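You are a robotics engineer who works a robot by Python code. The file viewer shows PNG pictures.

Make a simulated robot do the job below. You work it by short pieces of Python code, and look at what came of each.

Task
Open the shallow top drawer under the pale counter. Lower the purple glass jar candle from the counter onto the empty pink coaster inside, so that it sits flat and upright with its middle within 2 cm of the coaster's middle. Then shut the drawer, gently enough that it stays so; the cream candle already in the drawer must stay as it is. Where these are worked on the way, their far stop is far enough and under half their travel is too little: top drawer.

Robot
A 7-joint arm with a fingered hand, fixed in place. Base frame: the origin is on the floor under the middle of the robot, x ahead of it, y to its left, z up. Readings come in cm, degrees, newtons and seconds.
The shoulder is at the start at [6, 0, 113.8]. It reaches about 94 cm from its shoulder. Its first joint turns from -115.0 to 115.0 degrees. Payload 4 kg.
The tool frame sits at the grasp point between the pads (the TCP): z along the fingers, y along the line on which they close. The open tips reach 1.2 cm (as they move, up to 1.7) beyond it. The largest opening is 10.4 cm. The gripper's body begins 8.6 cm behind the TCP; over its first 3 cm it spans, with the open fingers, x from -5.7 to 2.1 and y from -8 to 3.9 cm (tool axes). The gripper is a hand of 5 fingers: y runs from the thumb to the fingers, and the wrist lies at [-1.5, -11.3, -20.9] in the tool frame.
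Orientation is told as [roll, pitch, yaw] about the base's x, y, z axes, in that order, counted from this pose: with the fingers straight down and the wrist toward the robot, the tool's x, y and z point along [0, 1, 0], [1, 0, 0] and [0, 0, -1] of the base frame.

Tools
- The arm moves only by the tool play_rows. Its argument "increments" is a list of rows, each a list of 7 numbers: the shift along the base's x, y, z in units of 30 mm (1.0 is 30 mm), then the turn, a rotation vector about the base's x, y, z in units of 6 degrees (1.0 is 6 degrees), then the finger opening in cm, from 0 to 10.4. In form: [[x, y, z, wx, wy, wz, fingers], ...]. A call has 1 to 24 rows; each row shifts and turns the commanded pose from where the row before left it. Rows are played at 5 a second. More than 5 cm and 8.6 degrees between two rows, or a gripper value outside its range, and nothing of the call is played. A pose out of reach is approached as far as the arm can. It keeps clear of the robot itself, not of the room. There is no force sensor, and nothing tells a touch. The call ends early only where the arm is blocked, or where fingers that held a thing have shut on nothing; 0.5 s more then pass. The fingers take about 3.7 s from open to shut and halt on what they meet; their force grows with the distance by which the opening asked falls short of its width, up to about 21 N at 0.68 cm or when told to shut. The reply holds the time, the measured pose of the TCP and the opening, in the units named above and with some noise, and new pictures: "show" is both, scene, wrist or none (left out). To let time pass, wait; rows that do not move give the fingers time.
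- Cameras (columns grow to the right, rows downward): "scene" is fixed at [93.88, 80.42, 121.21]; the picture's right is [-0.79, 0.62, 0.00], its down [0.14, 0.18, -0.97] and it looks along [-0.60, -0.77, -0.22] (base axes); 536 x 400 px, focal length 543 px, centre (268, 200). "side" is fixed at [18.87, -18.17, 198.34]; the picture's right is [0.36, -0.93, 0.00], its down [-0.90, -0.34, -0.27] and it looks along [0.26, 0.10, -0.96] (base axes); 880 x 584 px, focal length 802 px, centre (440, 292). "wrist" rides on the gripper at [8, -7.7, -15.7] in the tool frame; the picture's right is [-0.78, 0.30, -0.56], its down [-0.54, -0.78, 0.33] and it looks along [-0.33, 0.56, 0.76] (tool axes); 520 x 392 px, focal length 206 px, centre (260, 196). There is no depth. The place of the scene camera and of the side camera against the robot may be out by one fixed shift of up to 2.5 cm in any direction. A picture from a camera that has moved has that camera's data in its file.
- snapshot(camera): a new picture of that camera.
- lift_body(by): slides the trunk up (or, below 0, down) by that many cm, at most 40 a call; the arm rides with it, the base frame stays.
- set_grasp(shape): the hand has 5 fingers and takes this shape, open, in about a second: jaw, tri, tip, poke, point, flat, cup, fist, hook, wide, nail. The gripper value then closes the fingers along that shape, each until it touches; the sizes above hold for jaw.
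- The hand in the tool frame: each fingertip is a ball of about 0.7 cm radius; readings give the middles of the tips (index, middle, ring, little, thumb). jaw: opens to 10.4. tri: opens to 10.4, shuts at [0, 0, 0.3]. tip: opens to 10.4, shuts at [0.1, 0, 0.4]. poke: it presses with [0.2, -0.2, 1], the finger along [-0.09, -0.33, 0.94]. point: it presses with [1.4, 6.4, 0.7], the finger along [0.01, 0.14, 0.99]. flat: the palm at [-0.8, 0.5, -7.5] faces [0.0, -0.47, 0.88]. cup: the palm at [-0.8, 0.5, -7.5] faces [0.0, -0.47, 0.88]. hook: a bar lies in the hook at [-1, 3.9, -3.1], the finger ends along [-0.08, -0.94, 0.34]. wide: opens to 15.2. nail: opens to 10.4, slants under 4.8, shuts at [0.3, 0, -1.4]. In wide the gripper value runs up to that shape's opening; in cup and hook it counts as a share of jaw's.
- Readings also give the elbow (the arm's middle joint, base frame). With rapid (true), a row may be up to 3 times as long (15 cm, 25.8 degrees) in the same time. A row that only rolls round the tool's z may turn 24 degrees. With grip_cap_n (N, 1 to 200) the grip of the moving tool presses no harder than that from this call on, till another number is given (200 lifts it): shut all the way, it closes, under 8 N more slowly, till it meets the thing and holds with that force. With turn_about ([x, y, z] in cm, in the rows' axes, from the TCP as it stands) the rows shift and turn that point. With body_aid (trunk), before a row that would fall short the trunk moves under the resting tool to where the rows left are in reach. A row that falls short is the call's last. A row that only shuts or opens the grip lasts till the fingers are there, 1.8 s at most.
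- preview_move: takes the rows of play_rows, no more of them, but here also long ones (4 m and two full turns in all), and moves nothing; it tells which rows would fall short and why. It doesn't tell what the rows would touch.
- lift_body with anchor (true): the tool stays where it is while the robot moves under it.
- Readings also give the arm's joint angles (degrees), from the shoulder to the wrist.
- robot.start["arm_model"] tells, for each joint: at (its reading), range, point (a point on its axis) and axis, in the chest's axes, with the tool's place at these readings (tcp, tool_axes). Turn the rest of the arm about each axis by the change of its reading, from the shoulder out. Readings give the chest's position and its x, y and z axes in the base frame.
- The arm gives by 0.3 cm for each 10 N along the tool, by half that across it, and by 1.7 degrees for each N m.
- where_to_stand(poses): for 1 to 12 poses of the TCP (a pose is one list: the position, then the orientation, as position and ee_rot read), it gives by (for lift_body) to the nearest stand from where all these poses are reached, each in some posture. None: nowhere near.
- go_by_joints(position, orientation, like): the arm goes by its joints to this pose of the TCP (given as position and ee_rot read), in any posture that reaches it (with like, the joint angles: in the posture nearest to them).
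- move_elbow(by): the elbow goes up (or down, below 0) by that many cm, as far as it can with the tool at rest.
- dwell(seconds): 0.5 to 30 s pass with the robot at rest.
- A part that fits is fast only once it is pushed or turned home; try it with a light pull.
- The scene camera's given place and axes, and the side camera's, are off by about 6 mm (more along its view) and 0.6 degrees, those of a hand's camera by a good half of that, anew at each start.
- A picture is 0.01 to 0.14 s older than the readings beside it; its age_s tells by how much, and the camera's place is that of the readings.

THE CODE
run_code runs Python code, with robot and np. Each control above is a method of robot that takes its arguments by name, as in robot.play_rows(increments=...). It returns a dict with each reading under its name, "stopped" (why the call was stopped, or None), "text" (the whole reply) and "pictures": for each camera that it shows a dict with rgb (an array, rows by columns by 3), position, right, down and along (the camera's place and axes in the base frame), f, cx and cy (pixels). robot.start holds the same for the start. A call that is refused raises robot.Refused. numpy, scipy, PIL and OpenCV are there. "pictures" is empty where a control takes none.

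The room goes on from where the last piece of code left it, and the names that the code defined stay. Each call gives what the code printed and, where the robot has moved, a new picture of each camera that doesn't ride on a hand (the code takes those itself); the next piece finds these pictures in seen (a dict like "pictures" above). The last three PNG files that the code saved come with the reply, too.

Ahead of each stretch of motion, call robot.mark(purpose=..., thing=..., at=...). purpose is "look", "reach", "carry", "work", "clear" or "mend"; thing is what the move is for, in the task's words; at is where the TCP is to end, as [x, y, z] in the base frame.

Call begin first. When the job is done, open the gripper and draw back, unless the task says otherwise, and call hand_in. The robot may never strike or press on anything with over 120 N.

Request:
begin()

```text
The code runs in /workdir/runs/start0.
t: 0.0
position: [44.54, 28.37, 119.4]
ee_rot: [-0.1, 0.1, 0.1]
opening: 10.38
shape: jaw
fingertips: [[0.66, 5.81, 0.32], [-1.13, 5.93, 0.42], [-2.84, 5.91, -0.02], [-4.29, 5.7, -1.91], [-0.04, -5.97, 0.21]]
joint angles: [-48.2, 6.5, -4.0, 97.0, -31.2, 52.6, 58.2]
elbow: [8.56, 3.08, 148.57]
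trunk travel left (down, up): [-71.8, 27.2]
chest position: [0.1, 0.07, 113.74]
chest axes: [[1.0, 0.0004, -0.0008], [-0.0004, 1.0, -0.0013], [0.0007, 0.0013, 1.0]]
at 0 s; pictures: scene, side
```

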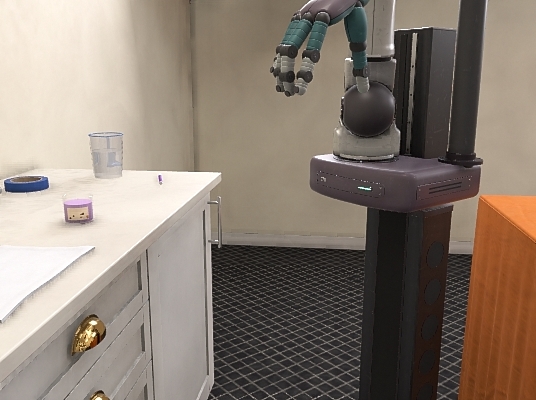

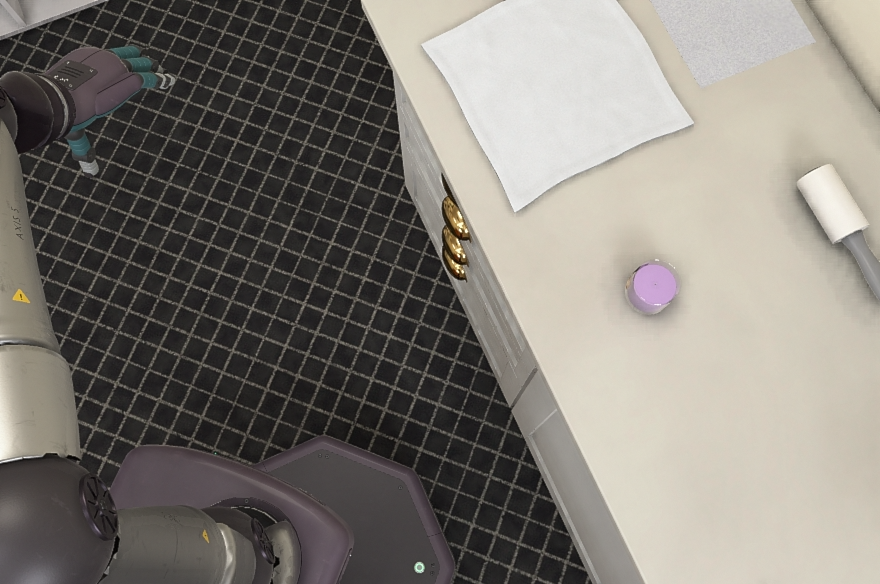

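```python
from PIL import Image
import json
print({k:v for k,v in robot.start.items() if k not in('pictures','text')})
P={}
for c in ['scene','side','wrist']:
    r=robot.snapshot(camera=c)
    P[c]=r['pictures'][c]
    print(c,{k:v for k,v in P[c].items() if k!='rgb'})
def crop(p,box,s,name):
    im=Image.fromarray(p['rgb'] if isinstance(p,dict) else p).crop(box)
    im=im.resize((int(im.width*s),int(im.height*s)),Image.BICUBIC); im.save(name)
crop(P['scene'],(0,120,268,400),4,'a.png')
crop(P['side'],(380,130,720,430),3.5,'b.png')
crop(P['wrist'],(0,0,520,392),2,'c.png')
```

```text
{'stopped': None, 't': 0.0, 'position': [44.54, 28.37, 119.4], 'ee_rot': [-0.1, 0.1, 0.1], 'opening': 10.38, 'shape': 'jaw', 'fingertips': [[0.66, 5.81, 0.32], [-1.13, 5.93, 0.42], [-2.84, 5.91, -0.02], [-4.29, 5.7, -1.91], [-0.04, -5.97, 0.21]], 'joint angles': [-48.2, 6.5, -4.0, 97.0, -31.2, 52.6, 58.2], 'elbow': [8.56, 3.08, 148.57], 'trunk travel left (down, up)': [-71.8, 27.2], 'chest position': [0.1, 0.07, 113.74], 'chest axes': [[1.0, 0.0004, -0.0008], [-0.0004, 1.0, -0.0013], [0.0007, 0.0013, 1.0]], 'arm_model': {'at': [-48.16, 6.51, -4.04, 96.96, -31.25, 52.63, 58.23], 'range': [[-112.0, 112.0], [-18.0, 155.0], [-147.0, 147.0], [2.0, 152.0], [-164.0, 164.0], [-115.0, 115.0], [-172.0, 172.0]], 'point': [[5.92, -0.14, -9.98], [5.91, -0.15, 0.02], [6.7, 0.72, 10.45], [8.54, 2.76, 34.8], [16.37, 10.34, 32.21], [33.01, 26.43, 26.7], [37.23, 26.45, 21.11]], 'axis': [[0.0008, 0.0013, -1.0], [-0.745, 0.6671, 0.0003], [0.0749, 0.0832, 0.9937], [-0.6965, 0.7176, -0.0076], [0.6993, 0.6763, -0.2313], [-0.6789, 0.5272, -0.5111], [0.6023, 0.0016, -0.7983]], 'slides': [False, False, False, False, False, False, False], 'tcp': [44.37, 27.98, 5.79], 'tool_axes': [[-0.0004, 1.0, 0.0017], [1.0, 0.0004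, 0.0006], [0.0006, 0.0017, -1.0]]}}
scene {'position': array([ 93.88,  80.42, 121.21]), 'right': array([-0.7865,  0.6176,  0.    ]), 'down': array([ 0.1378,  0.1755, -0.9748]), 'along': array([-0.602 , -0.7667, -0.2231]), 'f': 543.0, 'cx': 268.0, 'cy': 200.0, 'age_s': 0.103}
side {'position': array([ 18.87, -18.17, 198.34]), 'right': array([ 0.3552, -0.9348,  0.    ]), 'down': array([-0.8988, -0.3415, -0.2749]), 'along': array([ 0.257 ,  0.0976, -0.9615]), 'f': 802.3, 'cx': 440.0, 'cy': 292.0, 'age_s': 0.119}
wrist {'position': array([ 36.76,  36.26, 135.13]), 'right': array([ 0.2976, -0.7753,  0.5571]), 'down': array([-0.7773, -0.5355, -0.3301]), 'along': array([ 0.5543, -0.3348, -0.762 ]), 'f': 206.3, 'cx': 260.0, 'cy': 196.0, 'age_s': 0.114}
at 0 s; pictures: a.png, b.png, c.png
```

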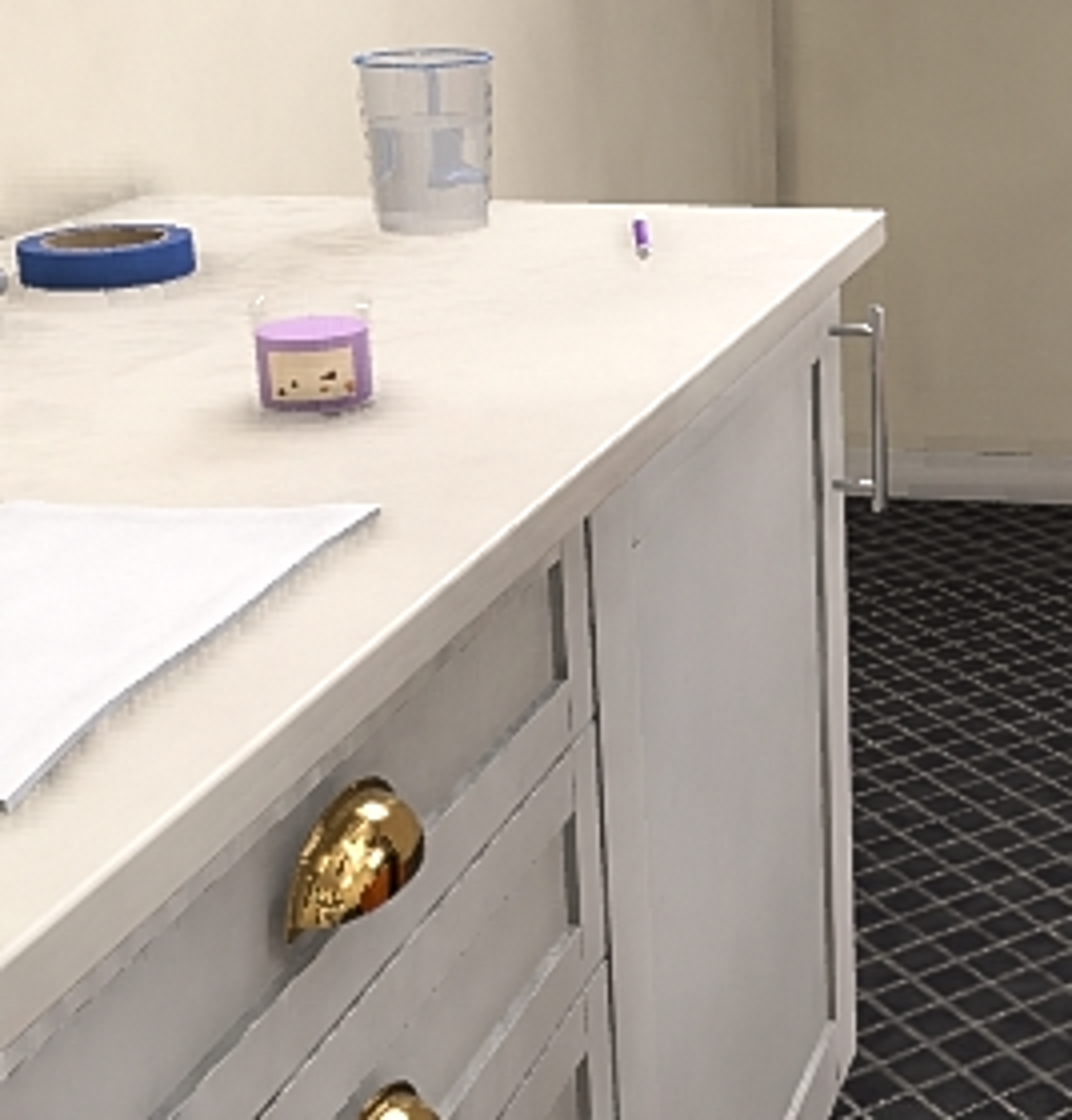

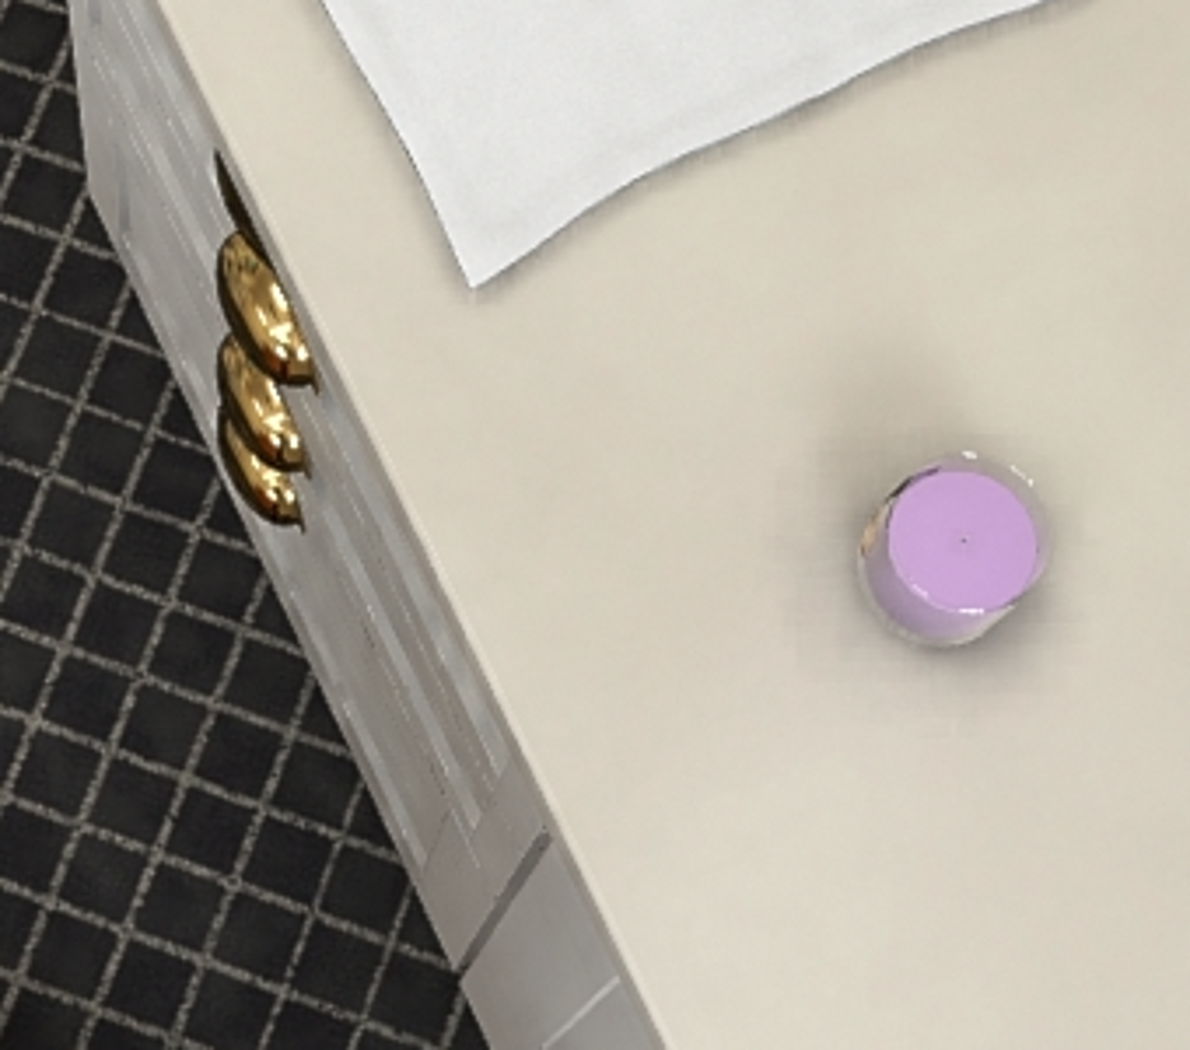

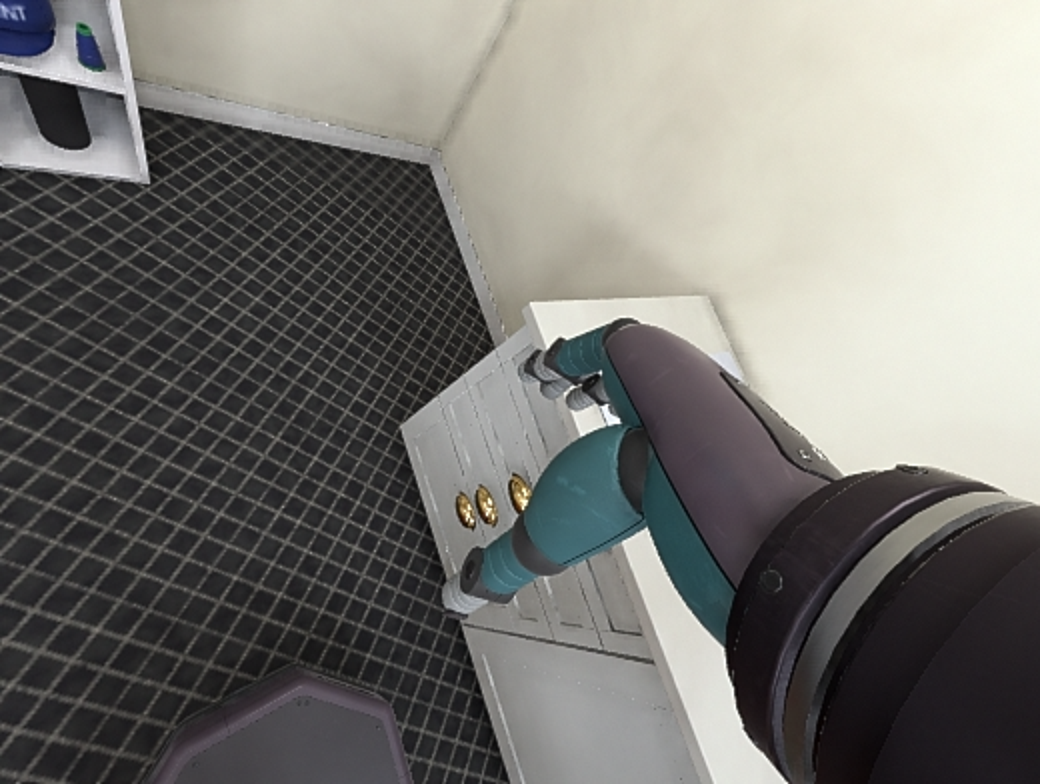

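```python
def ray(p,u,v):
    d=np.array(p['along'])+np.array(p['right'])*(u-p['cx'])/p['f']+np.array(p['down'])*(v-p['cy'])/p['f']
    return np.array(p['position'],float),d/np.linalg.norm(d)
def tri(*obs):
    A=np.zeros((3,3));b=np.zeros(3)
    rs=[ray(*o) for o in obs]
    for o,d in rs:
        M=np.eye(3)-np.outer(d,d);A+=M;b+=M@o
    x=np.linalg.solve(A,b)
    return x.round(2),[round(float(np.linalg.norm(np.cross(x-o,d))),2) for o,d in rs]
def proj(p,x):
    v=np.array(x,float)-p['position'];z=v@p['along']
    return np.array([p['cx']+p['f']*(v@p['right'])/z,p['cy']+p['f']*(v@p['down'])/z])
def onz(p,u,v,z):
    o,d=ray(p,u,v);return (o+d*(z-o[2])/d[2]).round(2)
def onplane(p,u,v,pt,n):
    o,d=ray(p,u,v);return (o+d*((np.array(pt)-o)@n)/(d@n)).round(2)
S,D,W=P['scene'],P['side'],P['wrist']
print('cloth1',tri((S,95,247.5),(D,515.1,212.4)))
print('cloth2',tri((S,1.5,321),(D,422,45)))
print('wax',tri((S,78.3,202),(D,655.1,284.6)))
print('seam top',tri((S,146.7,250),(D,536.5,368)))
# robot fingertips
from scipy.spatial.transform import Rotation as R
R0=np.array([[0,1,0],[1,0,0],[0,0,-1.]]).T
def rotm(e): return R.from_euler('xyz',e,degrees=True).as_matrix()@R0
st=robot.start
for ft in st['fingertips']:
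    x=np.array(st['position'])+rotm(st['ee_rot'])@np.array(ft)
    print(x.round(1),proj(S,x).round(1),proj(D,x).round(1),proj(W,x).round(1))
crop(S,(250,0,400,120),7,'a.png')
crop(D,(40,30,200,190),6,'b.png')
crop(W,(180,130,380,392),4,'c.png')
```

```text
cloth1 (array([ 61.44, -12.77,  91.32]), [0.91, 0.91])
cloth2 (array([81.96,  9.33, 91.38]), [0.95, 0.95])
wax (array([ 56.73, -33.89,  95.24]), [0.91, 0.91])
seam top (array([ 44.41, -24.01,  84.14]), [0.8, 0.8])
[ 50.3  29.  119.1] [288.6  93.8] [142.7  87.9] [266.5 183. ]
[ 50.5  27.2 119. ] [278.5  94.2] [158.   92.5] [278.6 191.5]
[ 50.5  25.5 119.4] [270.1  90.3] [170.6  95.5] [292.4 198.5]
[ 50.3  24.1 121.3] [264.3  74.9] [176.2  92.4] [313.7 201.5]
[ 38.6  28.3 119.2] [351.4  90.9] [ 98.6 181.3] [231.5 301.8]
at 0 s; pictures: a.png, b.png, c.png
```

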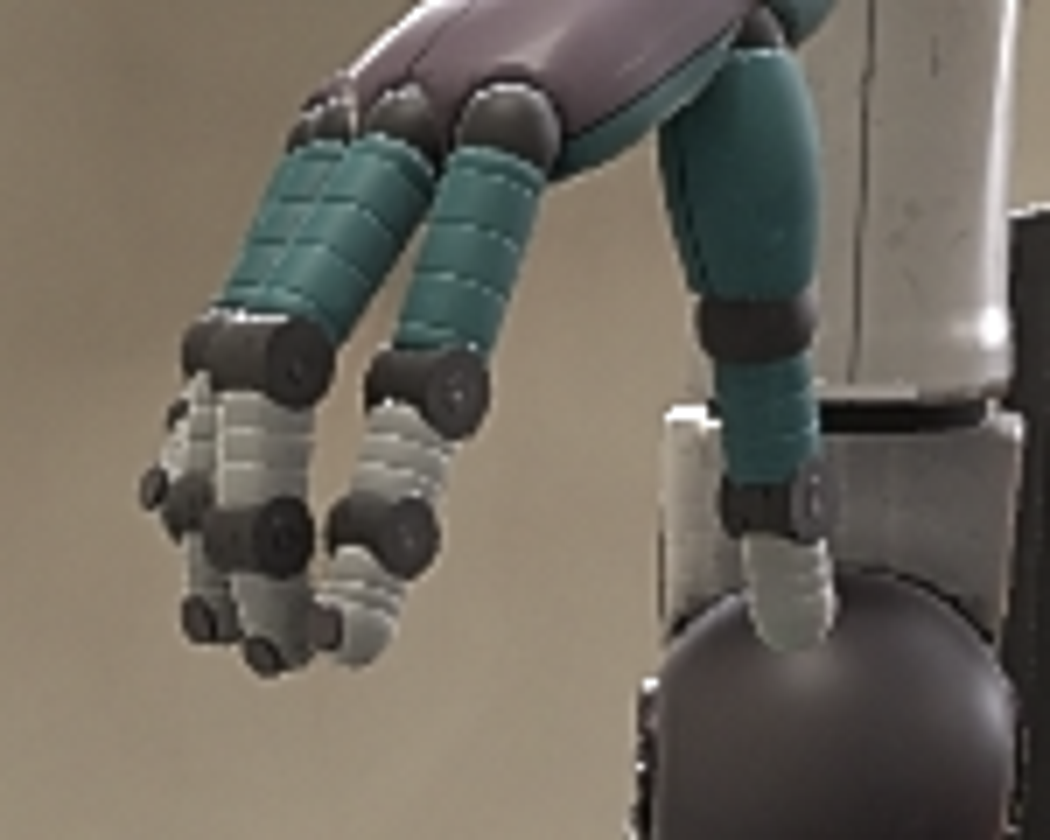

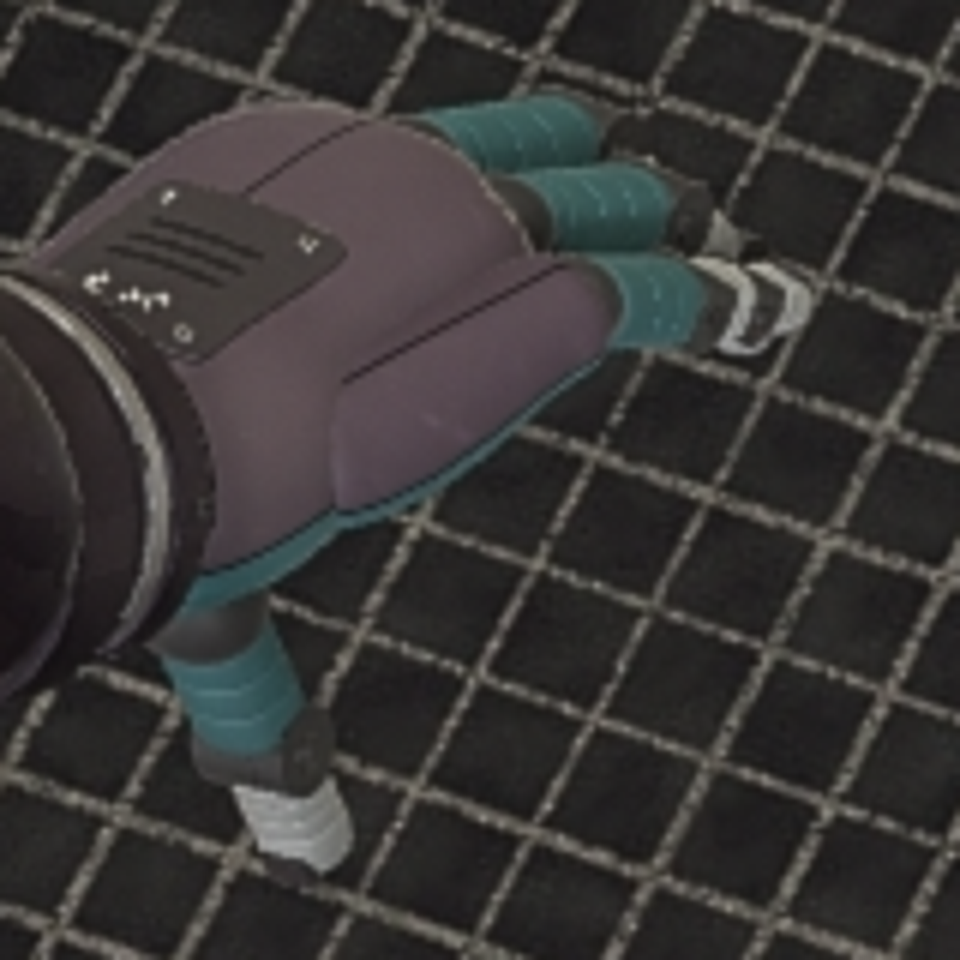

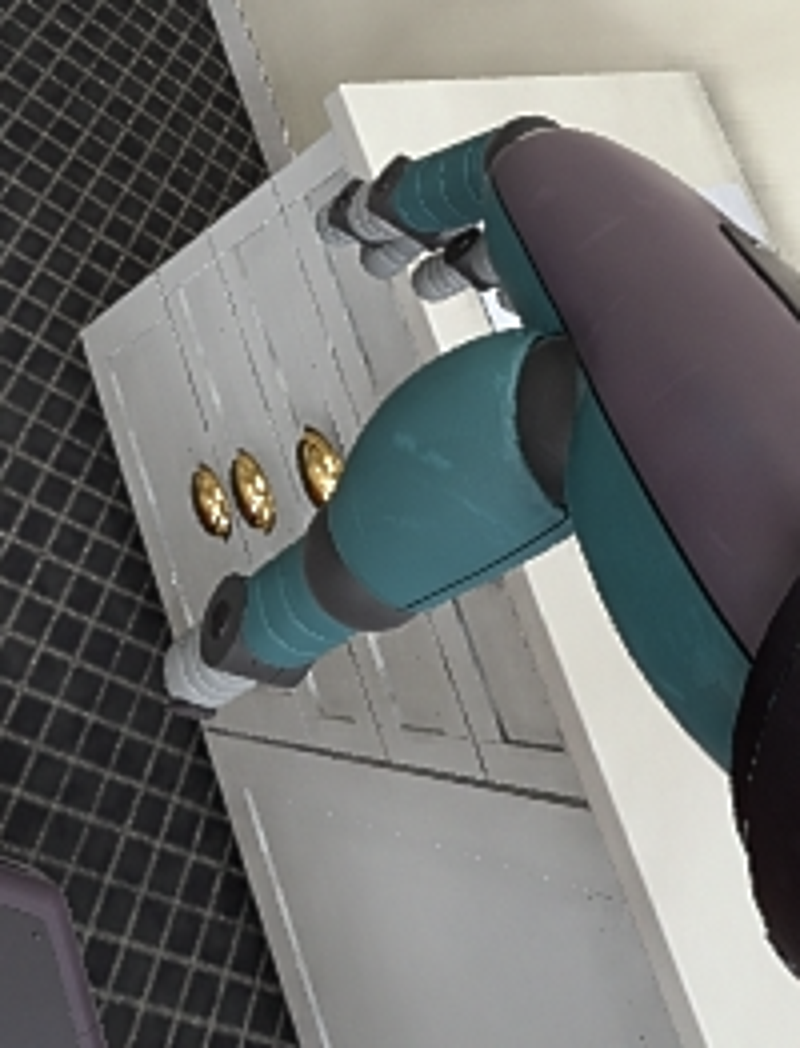

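```python
def avg(c,n=8):
    ps=[robot.snapshot(camera=c)['pictures'][c] for _ in range(n)]
    p=dict(ps[-1]); p['rgb']=np.mean([q['rgb'].astype(float) for q in ps],0).round().astype(np.uint8)
    for k in('position','right','down','along'): p[k]=np.mean([q[k] for q in ps],0)
    return p
from PIL import ImageDraw
def zoom(p,box,s,name,pts=(),step=10,gam=1.0):
    a=p['rgb']
    if gam!=1: a=(255*(a/255.)**gam).astype(np.uint8)
    im=Image.fromarray(a).crop(box); im=im.resize((int(im.width*s),int(im.height*s)),Image.BICUBIC)
    d=ImageDraw.Draw(im)
    for u in range(-(-box[0]//step)*step,box[2],step):
        x=(u-box[0])*s; d.line([(x,0),(x,8)],fill=(255,0,0)); d.text((x+2,8),str(u),fill=(255,0,0))
    for v in range(-(-box[1]//step)*step,box[3],step):
        y=(v-box[1])*s; d.line([(0,y),(8,y)],fill=(255,0,0)); d.text((10,y-4),str(v),fill=(255,0,0))
    for q in pts:
        x,y=(q[0]-box[0])*s,(q[1]-box[1])*s; d.ellipse([x-2,y-2,x+2,y+2],fill=(0,255,0))
    im.save(name)
S,D,W=avg('scene'),avg('side'),avg('wrist')
S0,D0,W0=S,D,W
zoom(S,(50,290,160,400),9,'a.png',gam=.8)
zoom(D,(420,160,500,290),9,'b.png',gam=.8)
zoom(S,(50,180,110,235),14,'c.png',gam=1.5)
```

```text
at 0 s; pictures: a.png, b.png, c.png
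```

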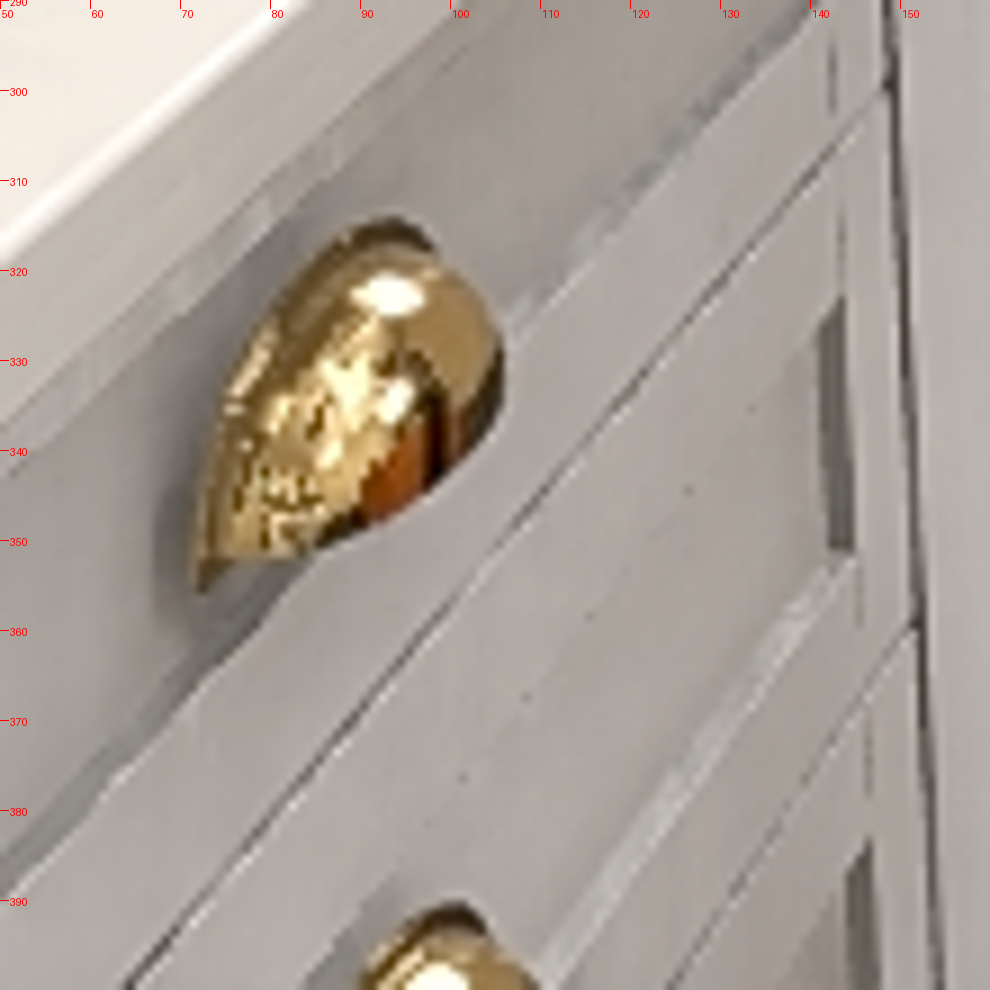

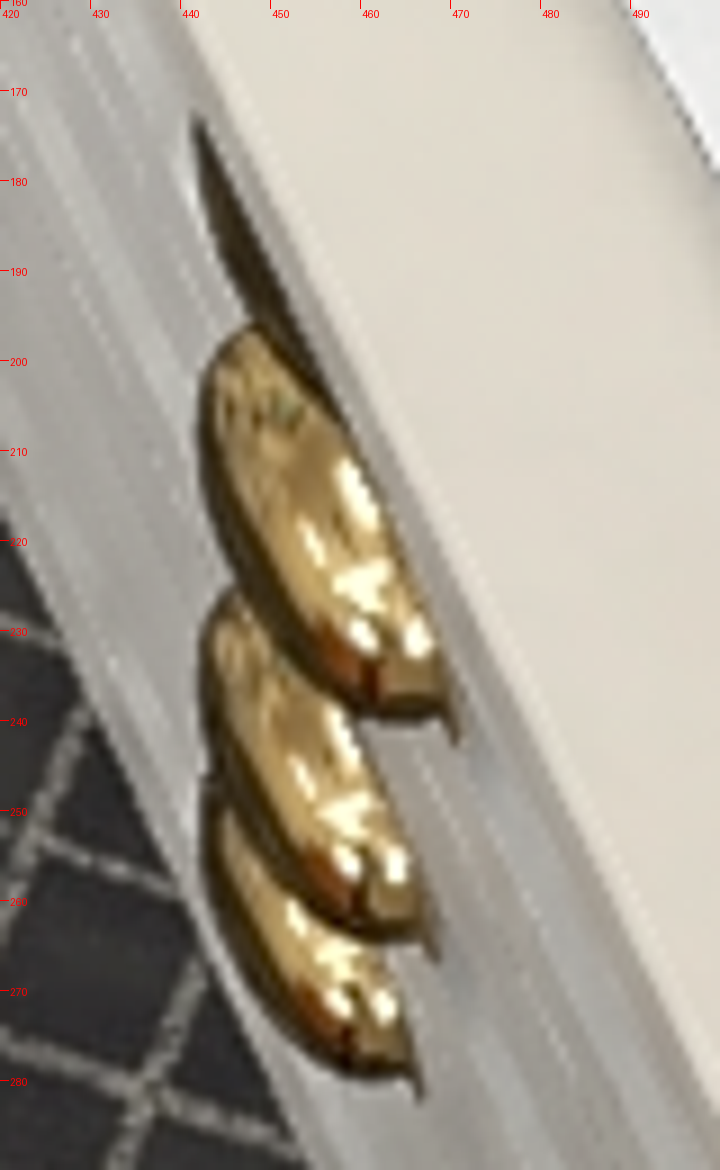

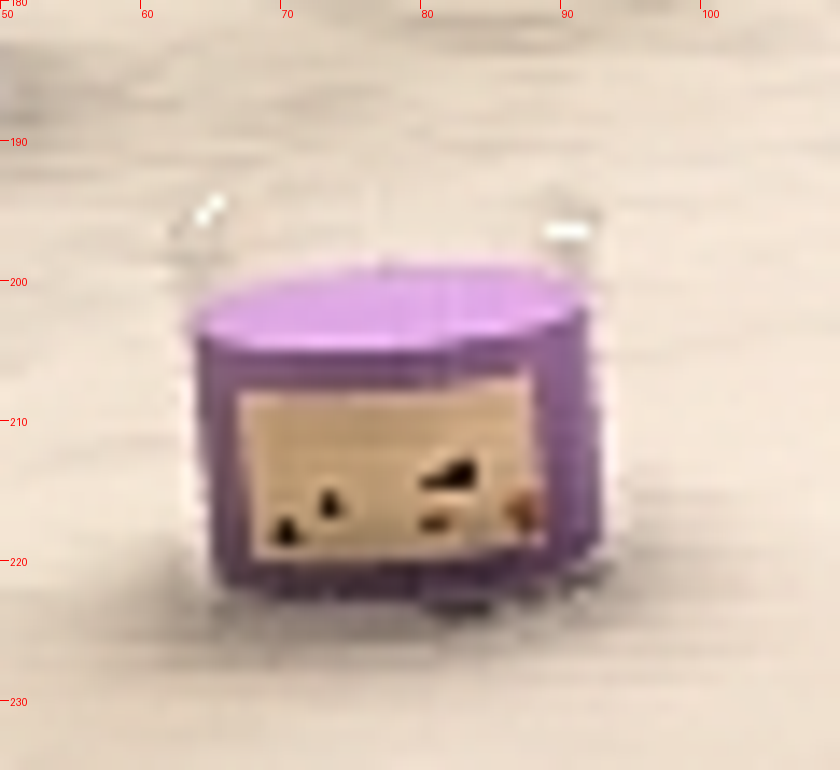

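```python
zoom(W,(190,130,350,350),5,'a.png',gam=1.3)
zoom(D,(460,290,620,470),6,'b.png',gam=1.)
zoom(S,(100,160,240,400),5,'c.png',gam=1.)
```

```text
at 0 s; pictures: a.png, b.png, c.png
```

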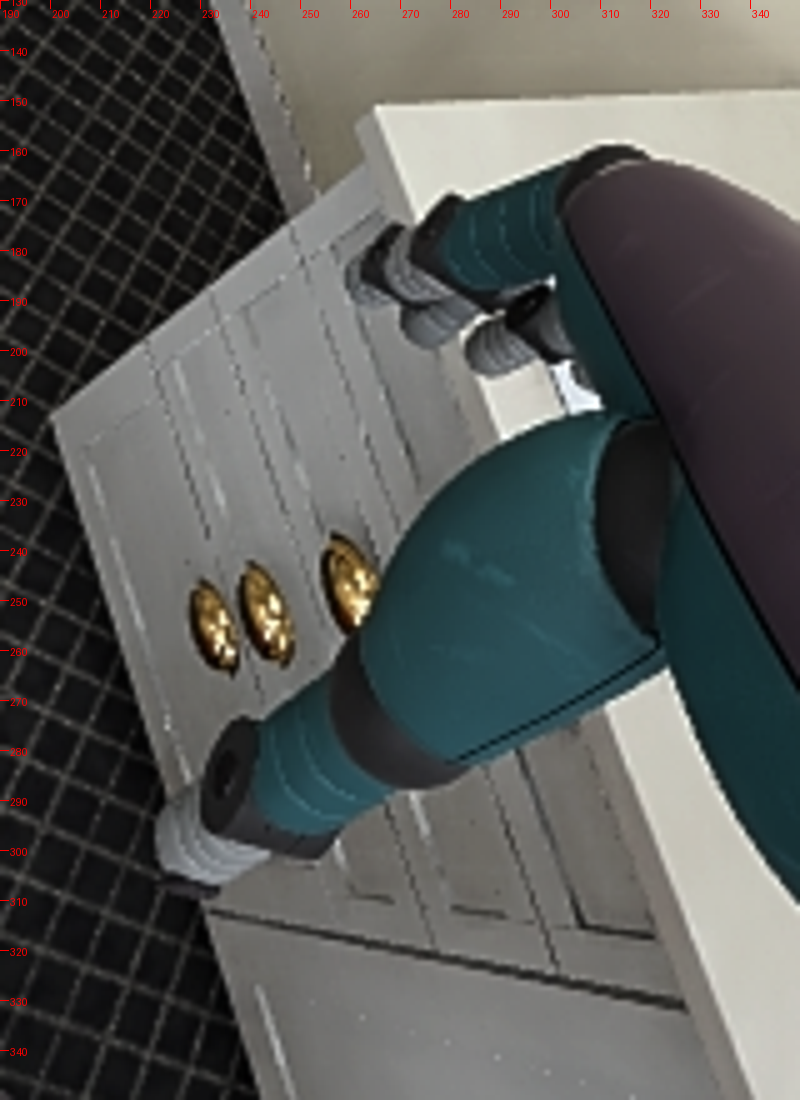

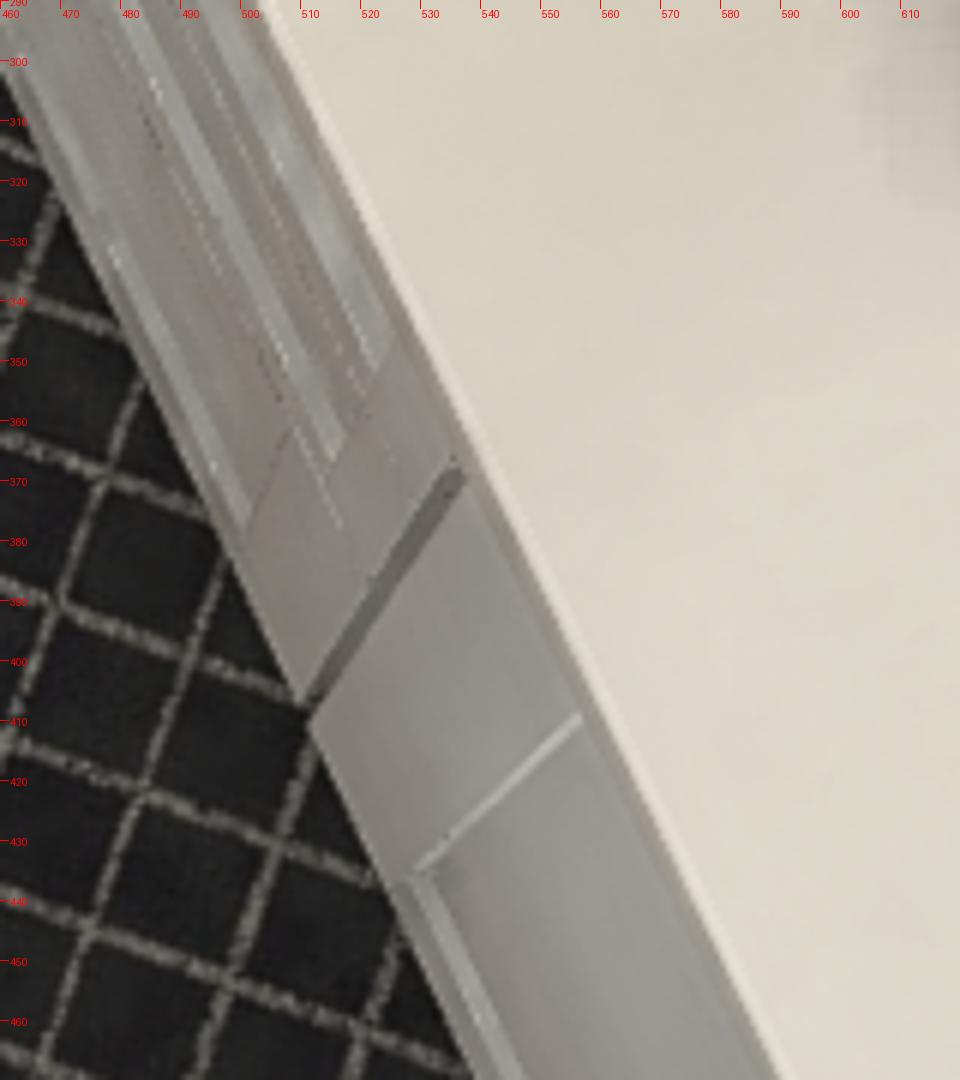

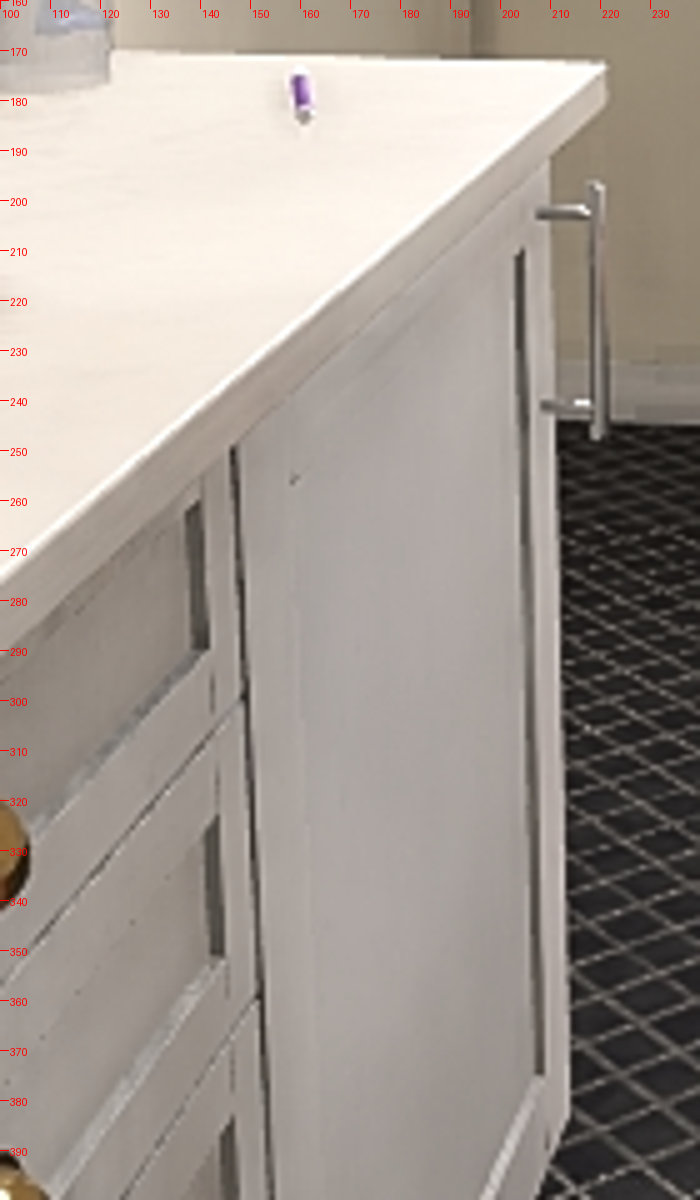

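```python
from scipy.optimize import least_squares
def corr(p,t,w):
    q=dict(p);Rm=R.from_rotvec(np.radians(w)).as_matrix()
    q['position']=np.array(p['position'])+t
    for k in('right','down','along'): q[k]=Rm@np.array(p[k])
    return q
def corrW(p,t,w):
    C=np.array([p['right'],p['down'],p['along']]).T
    return corr(p,C@t,C@w)
init=dict(x0=45,y0=-24,th=45,z1=73,z2=60,zb=10,Wd=70,ov=2.5,zt=91,uc1=72,uc0=-60,c1x=61,c1y=-12,c2x=82,c2y=9,wx=57,wy=-34,wz=95)
def frame(v):
    th=np.radians(v['th']);U=np.array([np.cos(th),np.sin(th),0]);N=np.array([-np.sin(th),np.cos(th),0]);O=np.array([v['x0'],v['y0'],0])
    return O,U,N
def linedist(p,a,b,uv):
    A,B=proj(p,a),proj(p,b);d=(B-A)/np.linalg.norm(B-A);e=np.array(uv)-A
    return [d[0]*e[1]-d[1]*e[0]]
def tips(r): return [np.array(r['position'])+rotm(r['ee_rot'])@np.array(ft) for ft in r['fingertips']]
T0=tips(st)
extra=[]
def unpack(x):
    v=dict(zip(init,x[21:]));return x[0:3],x[3:6],x[6:9],x[9:12],x[12:15],x[15:18],x[18:21],v
def res(x):
    sh,ts,ws,td,wd,tw,ww,v=unpack(x)
    s=corr(S0,sh+ts,ws);d=corr(D0,sh+td,wd);w=corrW(W0,tw,ww)
    O,U,N=frame(v);F=lambda u,n,z:O+u*U+n*N+np.array([0,0,z])
    r=[sh/1.5,ts/.5,ws/.4,td/.5,wd/.4,tw/.3,ww/.25]
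    def ob(c,X,uv,sg=.7): r.append((proj(c,X)-np.array(uv))/sg)
    ob(s,T0[0],(301,90.5),1.5);ob(s,T0[4],(363.1,87.5),1.5);ob(d,T0[4],(90.8,169.2),1.5)
    ob(w,T0[0],(264,185.5),2);ob(w,T0[1],(275.5,194),2);ob(w,T0[2],(288.5,199.7),2);ob(w,T0[4],(229,299.5),2.5)
    ob(s,F(0,0,v['z1']),(148.7,299.5));ob(w,F(0,0,v['z1']),(301.3,324.2))
    ob(s,F(0,0,v['z2']),(151.6,359));ob(w,F(0,0,v['z2']),(277.2,319.7))
    ob(d,F(0,0,v['zb']),(511.5,408),1);ob(w,F(0,0,v['zb']),(231.5,312),1)
    r.append(linedist(d,F(0,0,10),F(0,0,80),(535.5,369)))
    ob(w,F(v['Wd'],0,v['zb']),(200.5,212.5));ob(w,F(v['Wd'],0,v['z1']),(248,175),1);ob(w,F(v['Wd'],0,v['z2']),(232,188),1)
    ob(d,F(v['Wd'],0,v['zb']),(405.5,185),1.5)
    ob(w,F(v['uc1'],v['ov'],v['zt']),(265,150.8));ob(s,F(v['uc0'],v['ov'],v['zt']),(221,172.8))
    a,b=F(0,v['ov'],v['zt']),F(40,v['ov'],v['zt'])
    for c,uv in[(d,(504.3,290)),(d,(589.5,470)),(d,(441.5,160)),(s,(100,276.5)),(s,(50,319.3)),(w,(339.5,350)),(w,(311,272))]: r.append(linedist(c,a,b,uv))
    r.append(linedist(s,F(0,0,v['z1']),F(30,0,v['z1']),(64,400)))
    c1=[v['c1x'],v['c1y'],v['zt']+.2];c2=[v['c2x'],v['c2y'],v['zt']+.2];wx=[v['wx'],v['wy'],v['wz']]
    ob(s,c1,(95,247.5));ob(d,c1,(515.1,212.4));ob(s,c2,(1.5,321));ob(d,c2,(422,45),1);ob(s,wx,(77.8,202));ob(d,wx,(655.1,284.6))
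    for f in extra: f(r,ob,s,d,lambda p:corrW(p,tw,ww),F,v)
    return np.concatenate([np.ravel(q) for q in r])
def solve():
    global sol,V,O,U,N,CS,CD,CW,F,toF
    x0=np.r_[np.zeros(21),list(init.values())]
    sol=least_squares(res,x0,loss='soft_l1',f_scale=2)
    sh,ts,ws,td,wd,tw,ww,V=unpack(sol.x)
    O,U,N=frame(V)
    CS=lambda p:corr(p,sh+ts,ws);CD=lambda p:corr(p,sh+td,wd);CW=lambda p:corrW(p,tw,ww)
    F=lambda u,n,z:O+u*U+n*N+np.array([0,0,z])
    toF=lambda X:np.array([(np.array(X)-O)@U,(np.array(X)-O)@N,X[2]]).round(2)
    sd=np.sqrt(np.diag(np.linalg.pinv(sol.jac.T@sol.jac)))
    print(sol.x[:21].round(2));print({k:(round(float(a),2),round(float(b),2)) for (k,a),b in zip(V.items(),sd[21:])});print(res(sol.x).round(1))
np.set_printoptions(suppress=True,linewidth=160)
solve()
s,d,w=CS(S0),CD(D0),CW(W0)
for nn in(-.7,):
  print('cup flange near corner',toF(onplane(s,71.7,355.8,F(0,nn,0),N)))
  print('cup flange top',toF(onplane(s,86,318,F(0,nn,0),N)),toF(onplane(s,93,314,F(0,nn,0),N)))
print('panel corner',toF(onplane(s,141.8,290,F(0,0,0),N)),toF(onplane(s,140,260,F(0,0,0),N)))
print('counter under',toF(onplane(s,221,179.5,F(0,V['ov'],0),N)),toF(onplane(s,50,337.5,F(0,V['ov'],0),N)))
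```

```text
[ 0.41 -0.79 -0.72  0.45 -0.2   0.28  0.15  0.11  0.17 -0.39  0.11 -0.37 -0.04  0.34  0.25  0.23 -0.11 -0.42  0.12  0.17 -0.08]
{'x0': (46.5, 0.28), 'y0': (-25.05, 0.46), 'th': (45.06, 0.24), 'z1': (72.37, 0.52), 'z2': (57.96, 0.64), 'zb': (16.77, 1.33), 'Wd': (58.97, 0.52), 'ov': (3.76, 0.21), 'zt': (90.01, 0.32), 'uc1': (60.23, 0.51), 'uc0': (-61.55, 1.81), 'c1x': (61.61, 0.26), 'c1y': (-13.73, 0.33), 'c2x': (82.12, 0.31), 'c2y': (8.48, 0.31), 'wx': (57.06, 0.3), 'wy': (-34.86, 0.44), 'wz': (94.14, 0.41)}
[ 0.3 -0.5 -0.5  0.9 -0.4  0.6  0.4  0.3  0.4 -0.8  0.2 -0.7 -0.1  0.8  0.6  0.8 -0.4 -1.4  0.5  0.7 -0.3 -0.  -0.5 -0.  -0.1  0.2 -0.  -0.2 -0.4  0.  -0.5
  0.3  0.1 -0.2  0.6 -0.2 -0.   0.4  0.9 -0.2 -0.3 -0.7  0.1 -0.4 -0.5 -0.2 -1.3 -0.2  0.3 -0.3 -0.3  0.  -0.5 -0.1  0.9  0.1  0.  -0.   0.1  0.1  1.3 -0.6
  1.5 -0.8 -1.2 -1.5 -0.3  0.3  0.1  0.6  0.1  0.   0.3  0.6  0.5 -0.   0.4  0.1  0.2 -0.2]
cup flange near corner [33.85 -0.7  77.22]
cup flange top [28.14 -0.7  81.04] [25.51 -0.7  80.56]
panel corner [ 3.79 -0.   76.16] [ 3.93  0.   82.92]
counter under [-61.22   3.76  87.91] [47.14  3.76 87.45]
at 0 s; pictures: none, as the robot has not moved
```

```python
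for z in(77.0,77.3,77.6):
    print(z,[toF(onz(s,*uv,z))[:2].tolist() for uv in[(71.7,355.8),(75,352),(83,351.7),(91,348.7),(98,344.3),(104,338),(106,331)]])
# second pull in side view
for z in(62.7,63.2):
    print(z,[toF(onz(d,*uv,z))[:2].tolist() for uv in[(470.8,243),(469,239.5),(461,239.7),(455,236.5),(448,228),(443.5,218),(441.8,208),(443,200),(448,195.7)]])
print([toF(onz(d,*uv,77.3))[:2].tolist() for uv in[(441.5,173),(442.5,183),(445,190),(448.5,195.5)]])
print('recess',toF(onplane(s,138.3,290,F(3.85,0,0),U)),toF(onplane(s,141.8,290,F(3.85,0,0),U)))
C=np.array([V['wx'],V['wy'],V['wz']]);print('candle',toF(C))
ds=(C-s['position'])@s['along'];dd=(C-d['position'])@d['along']
print('scale',ds/543,dd/802.3)
vdir=C-s['position'];vdir[2]=0;vdir/=np.linalg.norm(vdir)
for uv in[(62.3,196),(92.8,195),(64,203),(91.8,201.5),(64,222),(94.5,220.5)]: print(onplane(s,*uv,C,vdir))
zoom(D0,(615,245,695,325),11,'a.png',gam=1.8)
```

```text
77.0 [[33.47, -0.9], [32.25, -0.95], [31.99, 0.29], [30.88, 1.14], [29.31, 1.64], [27.06, 1.71], [24.53, 0.98]]
77.3 [[33.98, -0.63], [32.76, -0.68], [32.51, 0.56], [31.41, 1.4], [29.85, 1.9], [27.61, 1.97], [25.1, 1.24]]
77.6 [[34.49, -0.35], [33.28, -0.4], [33.03, 0.82], [31.94, 1.67], [30.39, 2.16], [28.17, 2.23], [25.67, 1.52]]
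62.7 [[25.35, 0.13], [26.07, 0.14], [26.61, 1.45], [27.6, 2.18], [29.56, 2.66], [31.63, 2.61], [33.49, 2.12], [34.81, 1.29], [35.21, 0.13]]
63.2 [[25.19, 0.22], [25.92, 0.24], [26.46, 1.54], [27.44, 2.26], [29.4, 2.74], [31.45, 2.69], [33.32, 2.19], [34.63, 1.37], [35.02, 0.22]]
[[33.78, 2.06], [32.11, 2.62], [30.84, 2.75], [29.74, 2.62]]
recess [ 3.85 -0.75 76.14] [ 3.85  0.03 76.18]
candle [  0.52 -14.4   94.14]
scale 0.2142525560440087 0.13374761767710533
[ 59.96 -35.81  95.71]
[ 54.12 -33.89  95.48]
[ 59.75 -35.74  94.17]
[ 54.41 -33.98  94.07]
[ 60.05 -35.84  90.01]
[ 54.14 -33.89  89.8 ]
at 0 s; pictures: a.png
```

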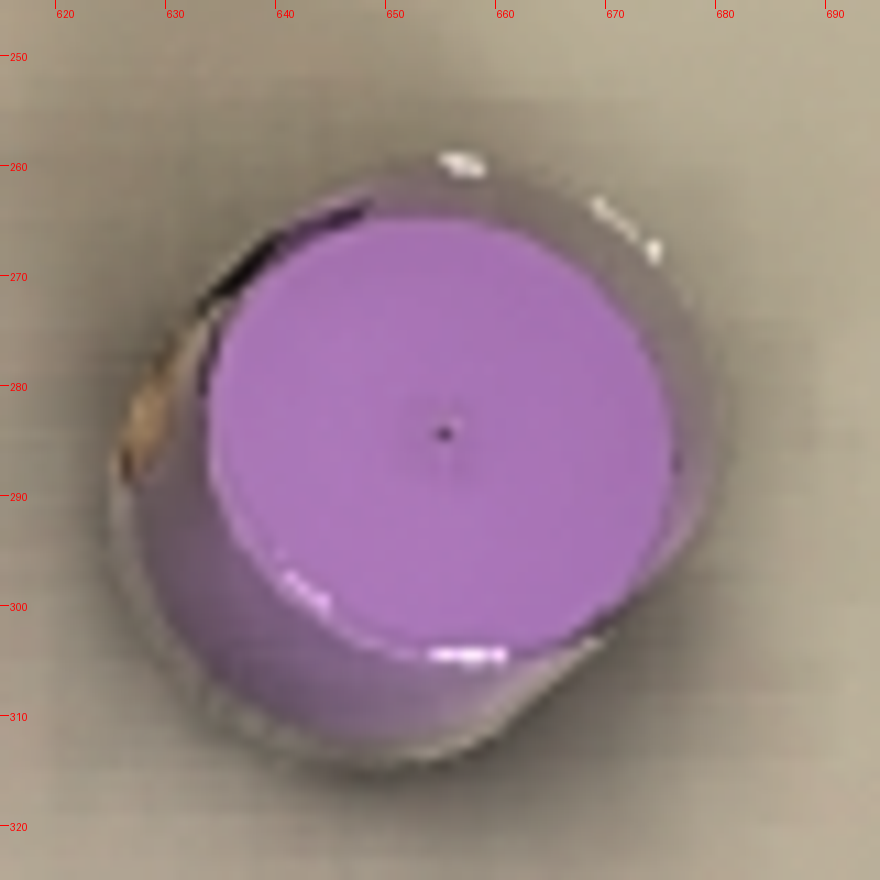

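```python
AM=st['arm_model']
def fk(q,chest=(0.1,0.07,113.74)):
    Rm=np.eye(3);t=np.zeros(3);pts=[]
    for i in range(7):
        p=np.array(AM['point'][i]);a=np.array(AM['axis'][i]);a=a/np.linalg.norm(a)
        pts.append(Rm@p+t+chest)
        Ri=R.from_rotvec(a*np.radians(q[i]-AM['at'][i])).as_matrix()
        t=t+Rm@(p-Ri@p);Rm=Rm@Ri
    return Rm@np.array(AM['tcp'])+t+chest,Rm@np.array(AM['tool_axes']).T,np.array(pts)
lo,hi=np.array(AM['range']).T
def ik(p,Rm,q0,chest=(0.1,0.07,113.74),wq=.01):
    def f(q):
        a,b,_=fk(q,chest);return np.r_[a-p,np.degrees(R.from_matrix(b@Rm.T).as_rotvec())*.5,wq*(q-q0)]
    so=least_squares(f,np.clip(q0,lo+.1,hi-.1),bounds=(lo,hi));return so.x,np.linalg.norm(so.fun[:6])
def eul(Rm): return R.from_matrix(Rm@R0.T).as_euler('xyz',degrees=True)
Z=np.array([0,0,1.])
def hookR(al,yaw=0):
    a=np.radians(al);z=-N*np.cos(a)+Z*np.sin(a);x=-U;y=np.cross(z,x)
    return R.from_rotvec(Z*np.radians(yaw)).as_matrix()@np.array([x,y,z]).T
rng=np.random.default_rng(0)
for al in(0,15):
  for n in(1,20,38):
    p=F(28.5,n,81);sols=[]
    for k in range(12):
        q,e=ik(p,hookR(al),np.r_[-30,50,0,90,rng.uniform(lo[4:],hi[4:])])
        if e<.3 and not any(np.abs(q-o).max()<40 for o in sols): sols.append(q)
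    print(al,n,p.round(1),eul(hookR(al)).round(1))
    for q in sols: print('   ',q.round(0),fk(q)[2][3].round(0),fk(q)[2][5].round(0))
print(robot.where_to_stand(poses=[list(F(28.5,n,81))+list(eul(hookR(12))) for n in(1,10,20,30,40)])['text'])
```

```text
solution.py:74: UserWarning: Gimbal lock detected. Setting third angle to zero since it is not possible to uniquely determine all angles.
0 1 [65.9 -4.2 81. ] [-135.1   90.     0. ]
    [ -54.   96.  -60.   84.   40.   12. -120.] [ 27.  28. 110.] [52. 12. 92.]
    [ -51.   93.  -55.   84. -164.  -10.   80.] [ 28.  27. 112.] [52. 12. 92.]
    [-45.  85. -45.  83. -42.  13. -52.] [ 31.  25. 117.] [52. 12. 92.]
    [ -60.  111.  -76.   84.   81.   26. -144.] [ 23.  28. 101.] [52. 12. 92.]
    [ -7.  73.   9.  83.  74. -51. 148.] [ 39.   4. 124.] [52. 12. 92.]
    [ -12.   73.    3.   84. -103.   47.  -31.] [ 39.   7. 124.] [52. 12. 92.]
    [-48.  89. -50.  84. 164. -10. 107.] [ 29.  26. 115.] [52. 12. 92.]
0 20 [52.5  9.2 81. ] [-135.1   90.     0. ]
    [-44.  70.  -8.  97.  99. -46. 161.] [ 29.  23. 126.] [39. 25. 92.]
    [-60.  74. -26.  97. -60.  32. -27.] [ 23.  29. 123.] [39. 25. 92.]
    [-75.  85. -46.  97. -13.  20. -61.] [ 15.  34. 117.] [39. 25. 92.]
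    [-73.  83. -44.  97. 159. -21. 125.] [ 16.  33. 118.] [39. 25. 92.]
    [-25.  71.  15.  97. -97.  64. -18.] [ 36.  14. 125.] [39. 25. 92.]
    [ -80.   91.  -53.   97. -164.  -21.   96.] [ 12.  34. 113.] [39. 25. 92.]
0 38 [39.7 22.  81. ] [-135.1   90.     0. ]
    [-55.  70.   9.  94. -70.  65. -16.] [ 25.  27. 126.] [26. 38. 92.]
    [-45.  73.  21.  94.  99. -75. 167.] [ 30.  23. 124.] [26. 38. 92.]
    [-82.  74. -25.  94. 146. -45. 145.] [ 11.  33. 123.] [26. 38. 92.]
    [-106.   95.  -58.   94.   30.   44.  -80.] [ -3.  33. 111.] [26. 38. 92.]
15 1 [65.9 -4.2 81. ] [180.   75.  -44.9]
    [ -17.   81.   -0.   79. -109.   60.  -20.] [ 39.  10. 119.] [51. 13. 87.]
    [-32.  84. -22.  79.  88. -44. 163.] [ 35.  19. 118.] [51. 13. 87.]
    [-62. 117. -74.  79.  40.  19. -97.] [21. 27. 98.] [51. 13. 87.]
    [-57. 106. -61.  79. 164. -16. 125.] [ 24.  28. 104.] [51. 13. 87.]
15 20 [52.5  9.2 81. ] [180.   75.  -44.9]
    [-84. 102. -54.  91.  -3.  29. -58.] [  9.  34. 107.] [37. 27. 87.]
    [-54.  80. -16.  91. 105. -54. 166.] [ 26.  28. 120.] [37. 27. 87.]
    [-46.  79.  -7.  91. -84.  62. -12.] [ 30.  25. 121.] [37. 27. 87.]
    [   5.  105.   57.   91.   31. -114.  143.] [ 40.  -3. 105.] [37. 27. 87.]
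    [-81.  98. -50.  91. 164. -30. 132.] [ 11.  34. 109.] [37. 27. 87.]
15 38 [39.7 22.  81. ] [180.   75.  -44.9]
    [-106.  102.  -55.   86.   14.   52.  -63.] [ -4.  33. 106.] [24. 39. 87.]
    [-59.  80.   7.  86. -72.  79. -13.] [ 24.  30. 120.] [24. 39. 87.]
    [ -39.   87.   33.   86.   84. -101.  170.] [ 33.  22. 116.] [24. 39. 87.]
    [-107.  103.  -57.   86. -164.  -52.  116.] [ -4.  33. 106.] [24. 39. 87.]
by: 0.0
at 0 s; pictures: scene, side
```

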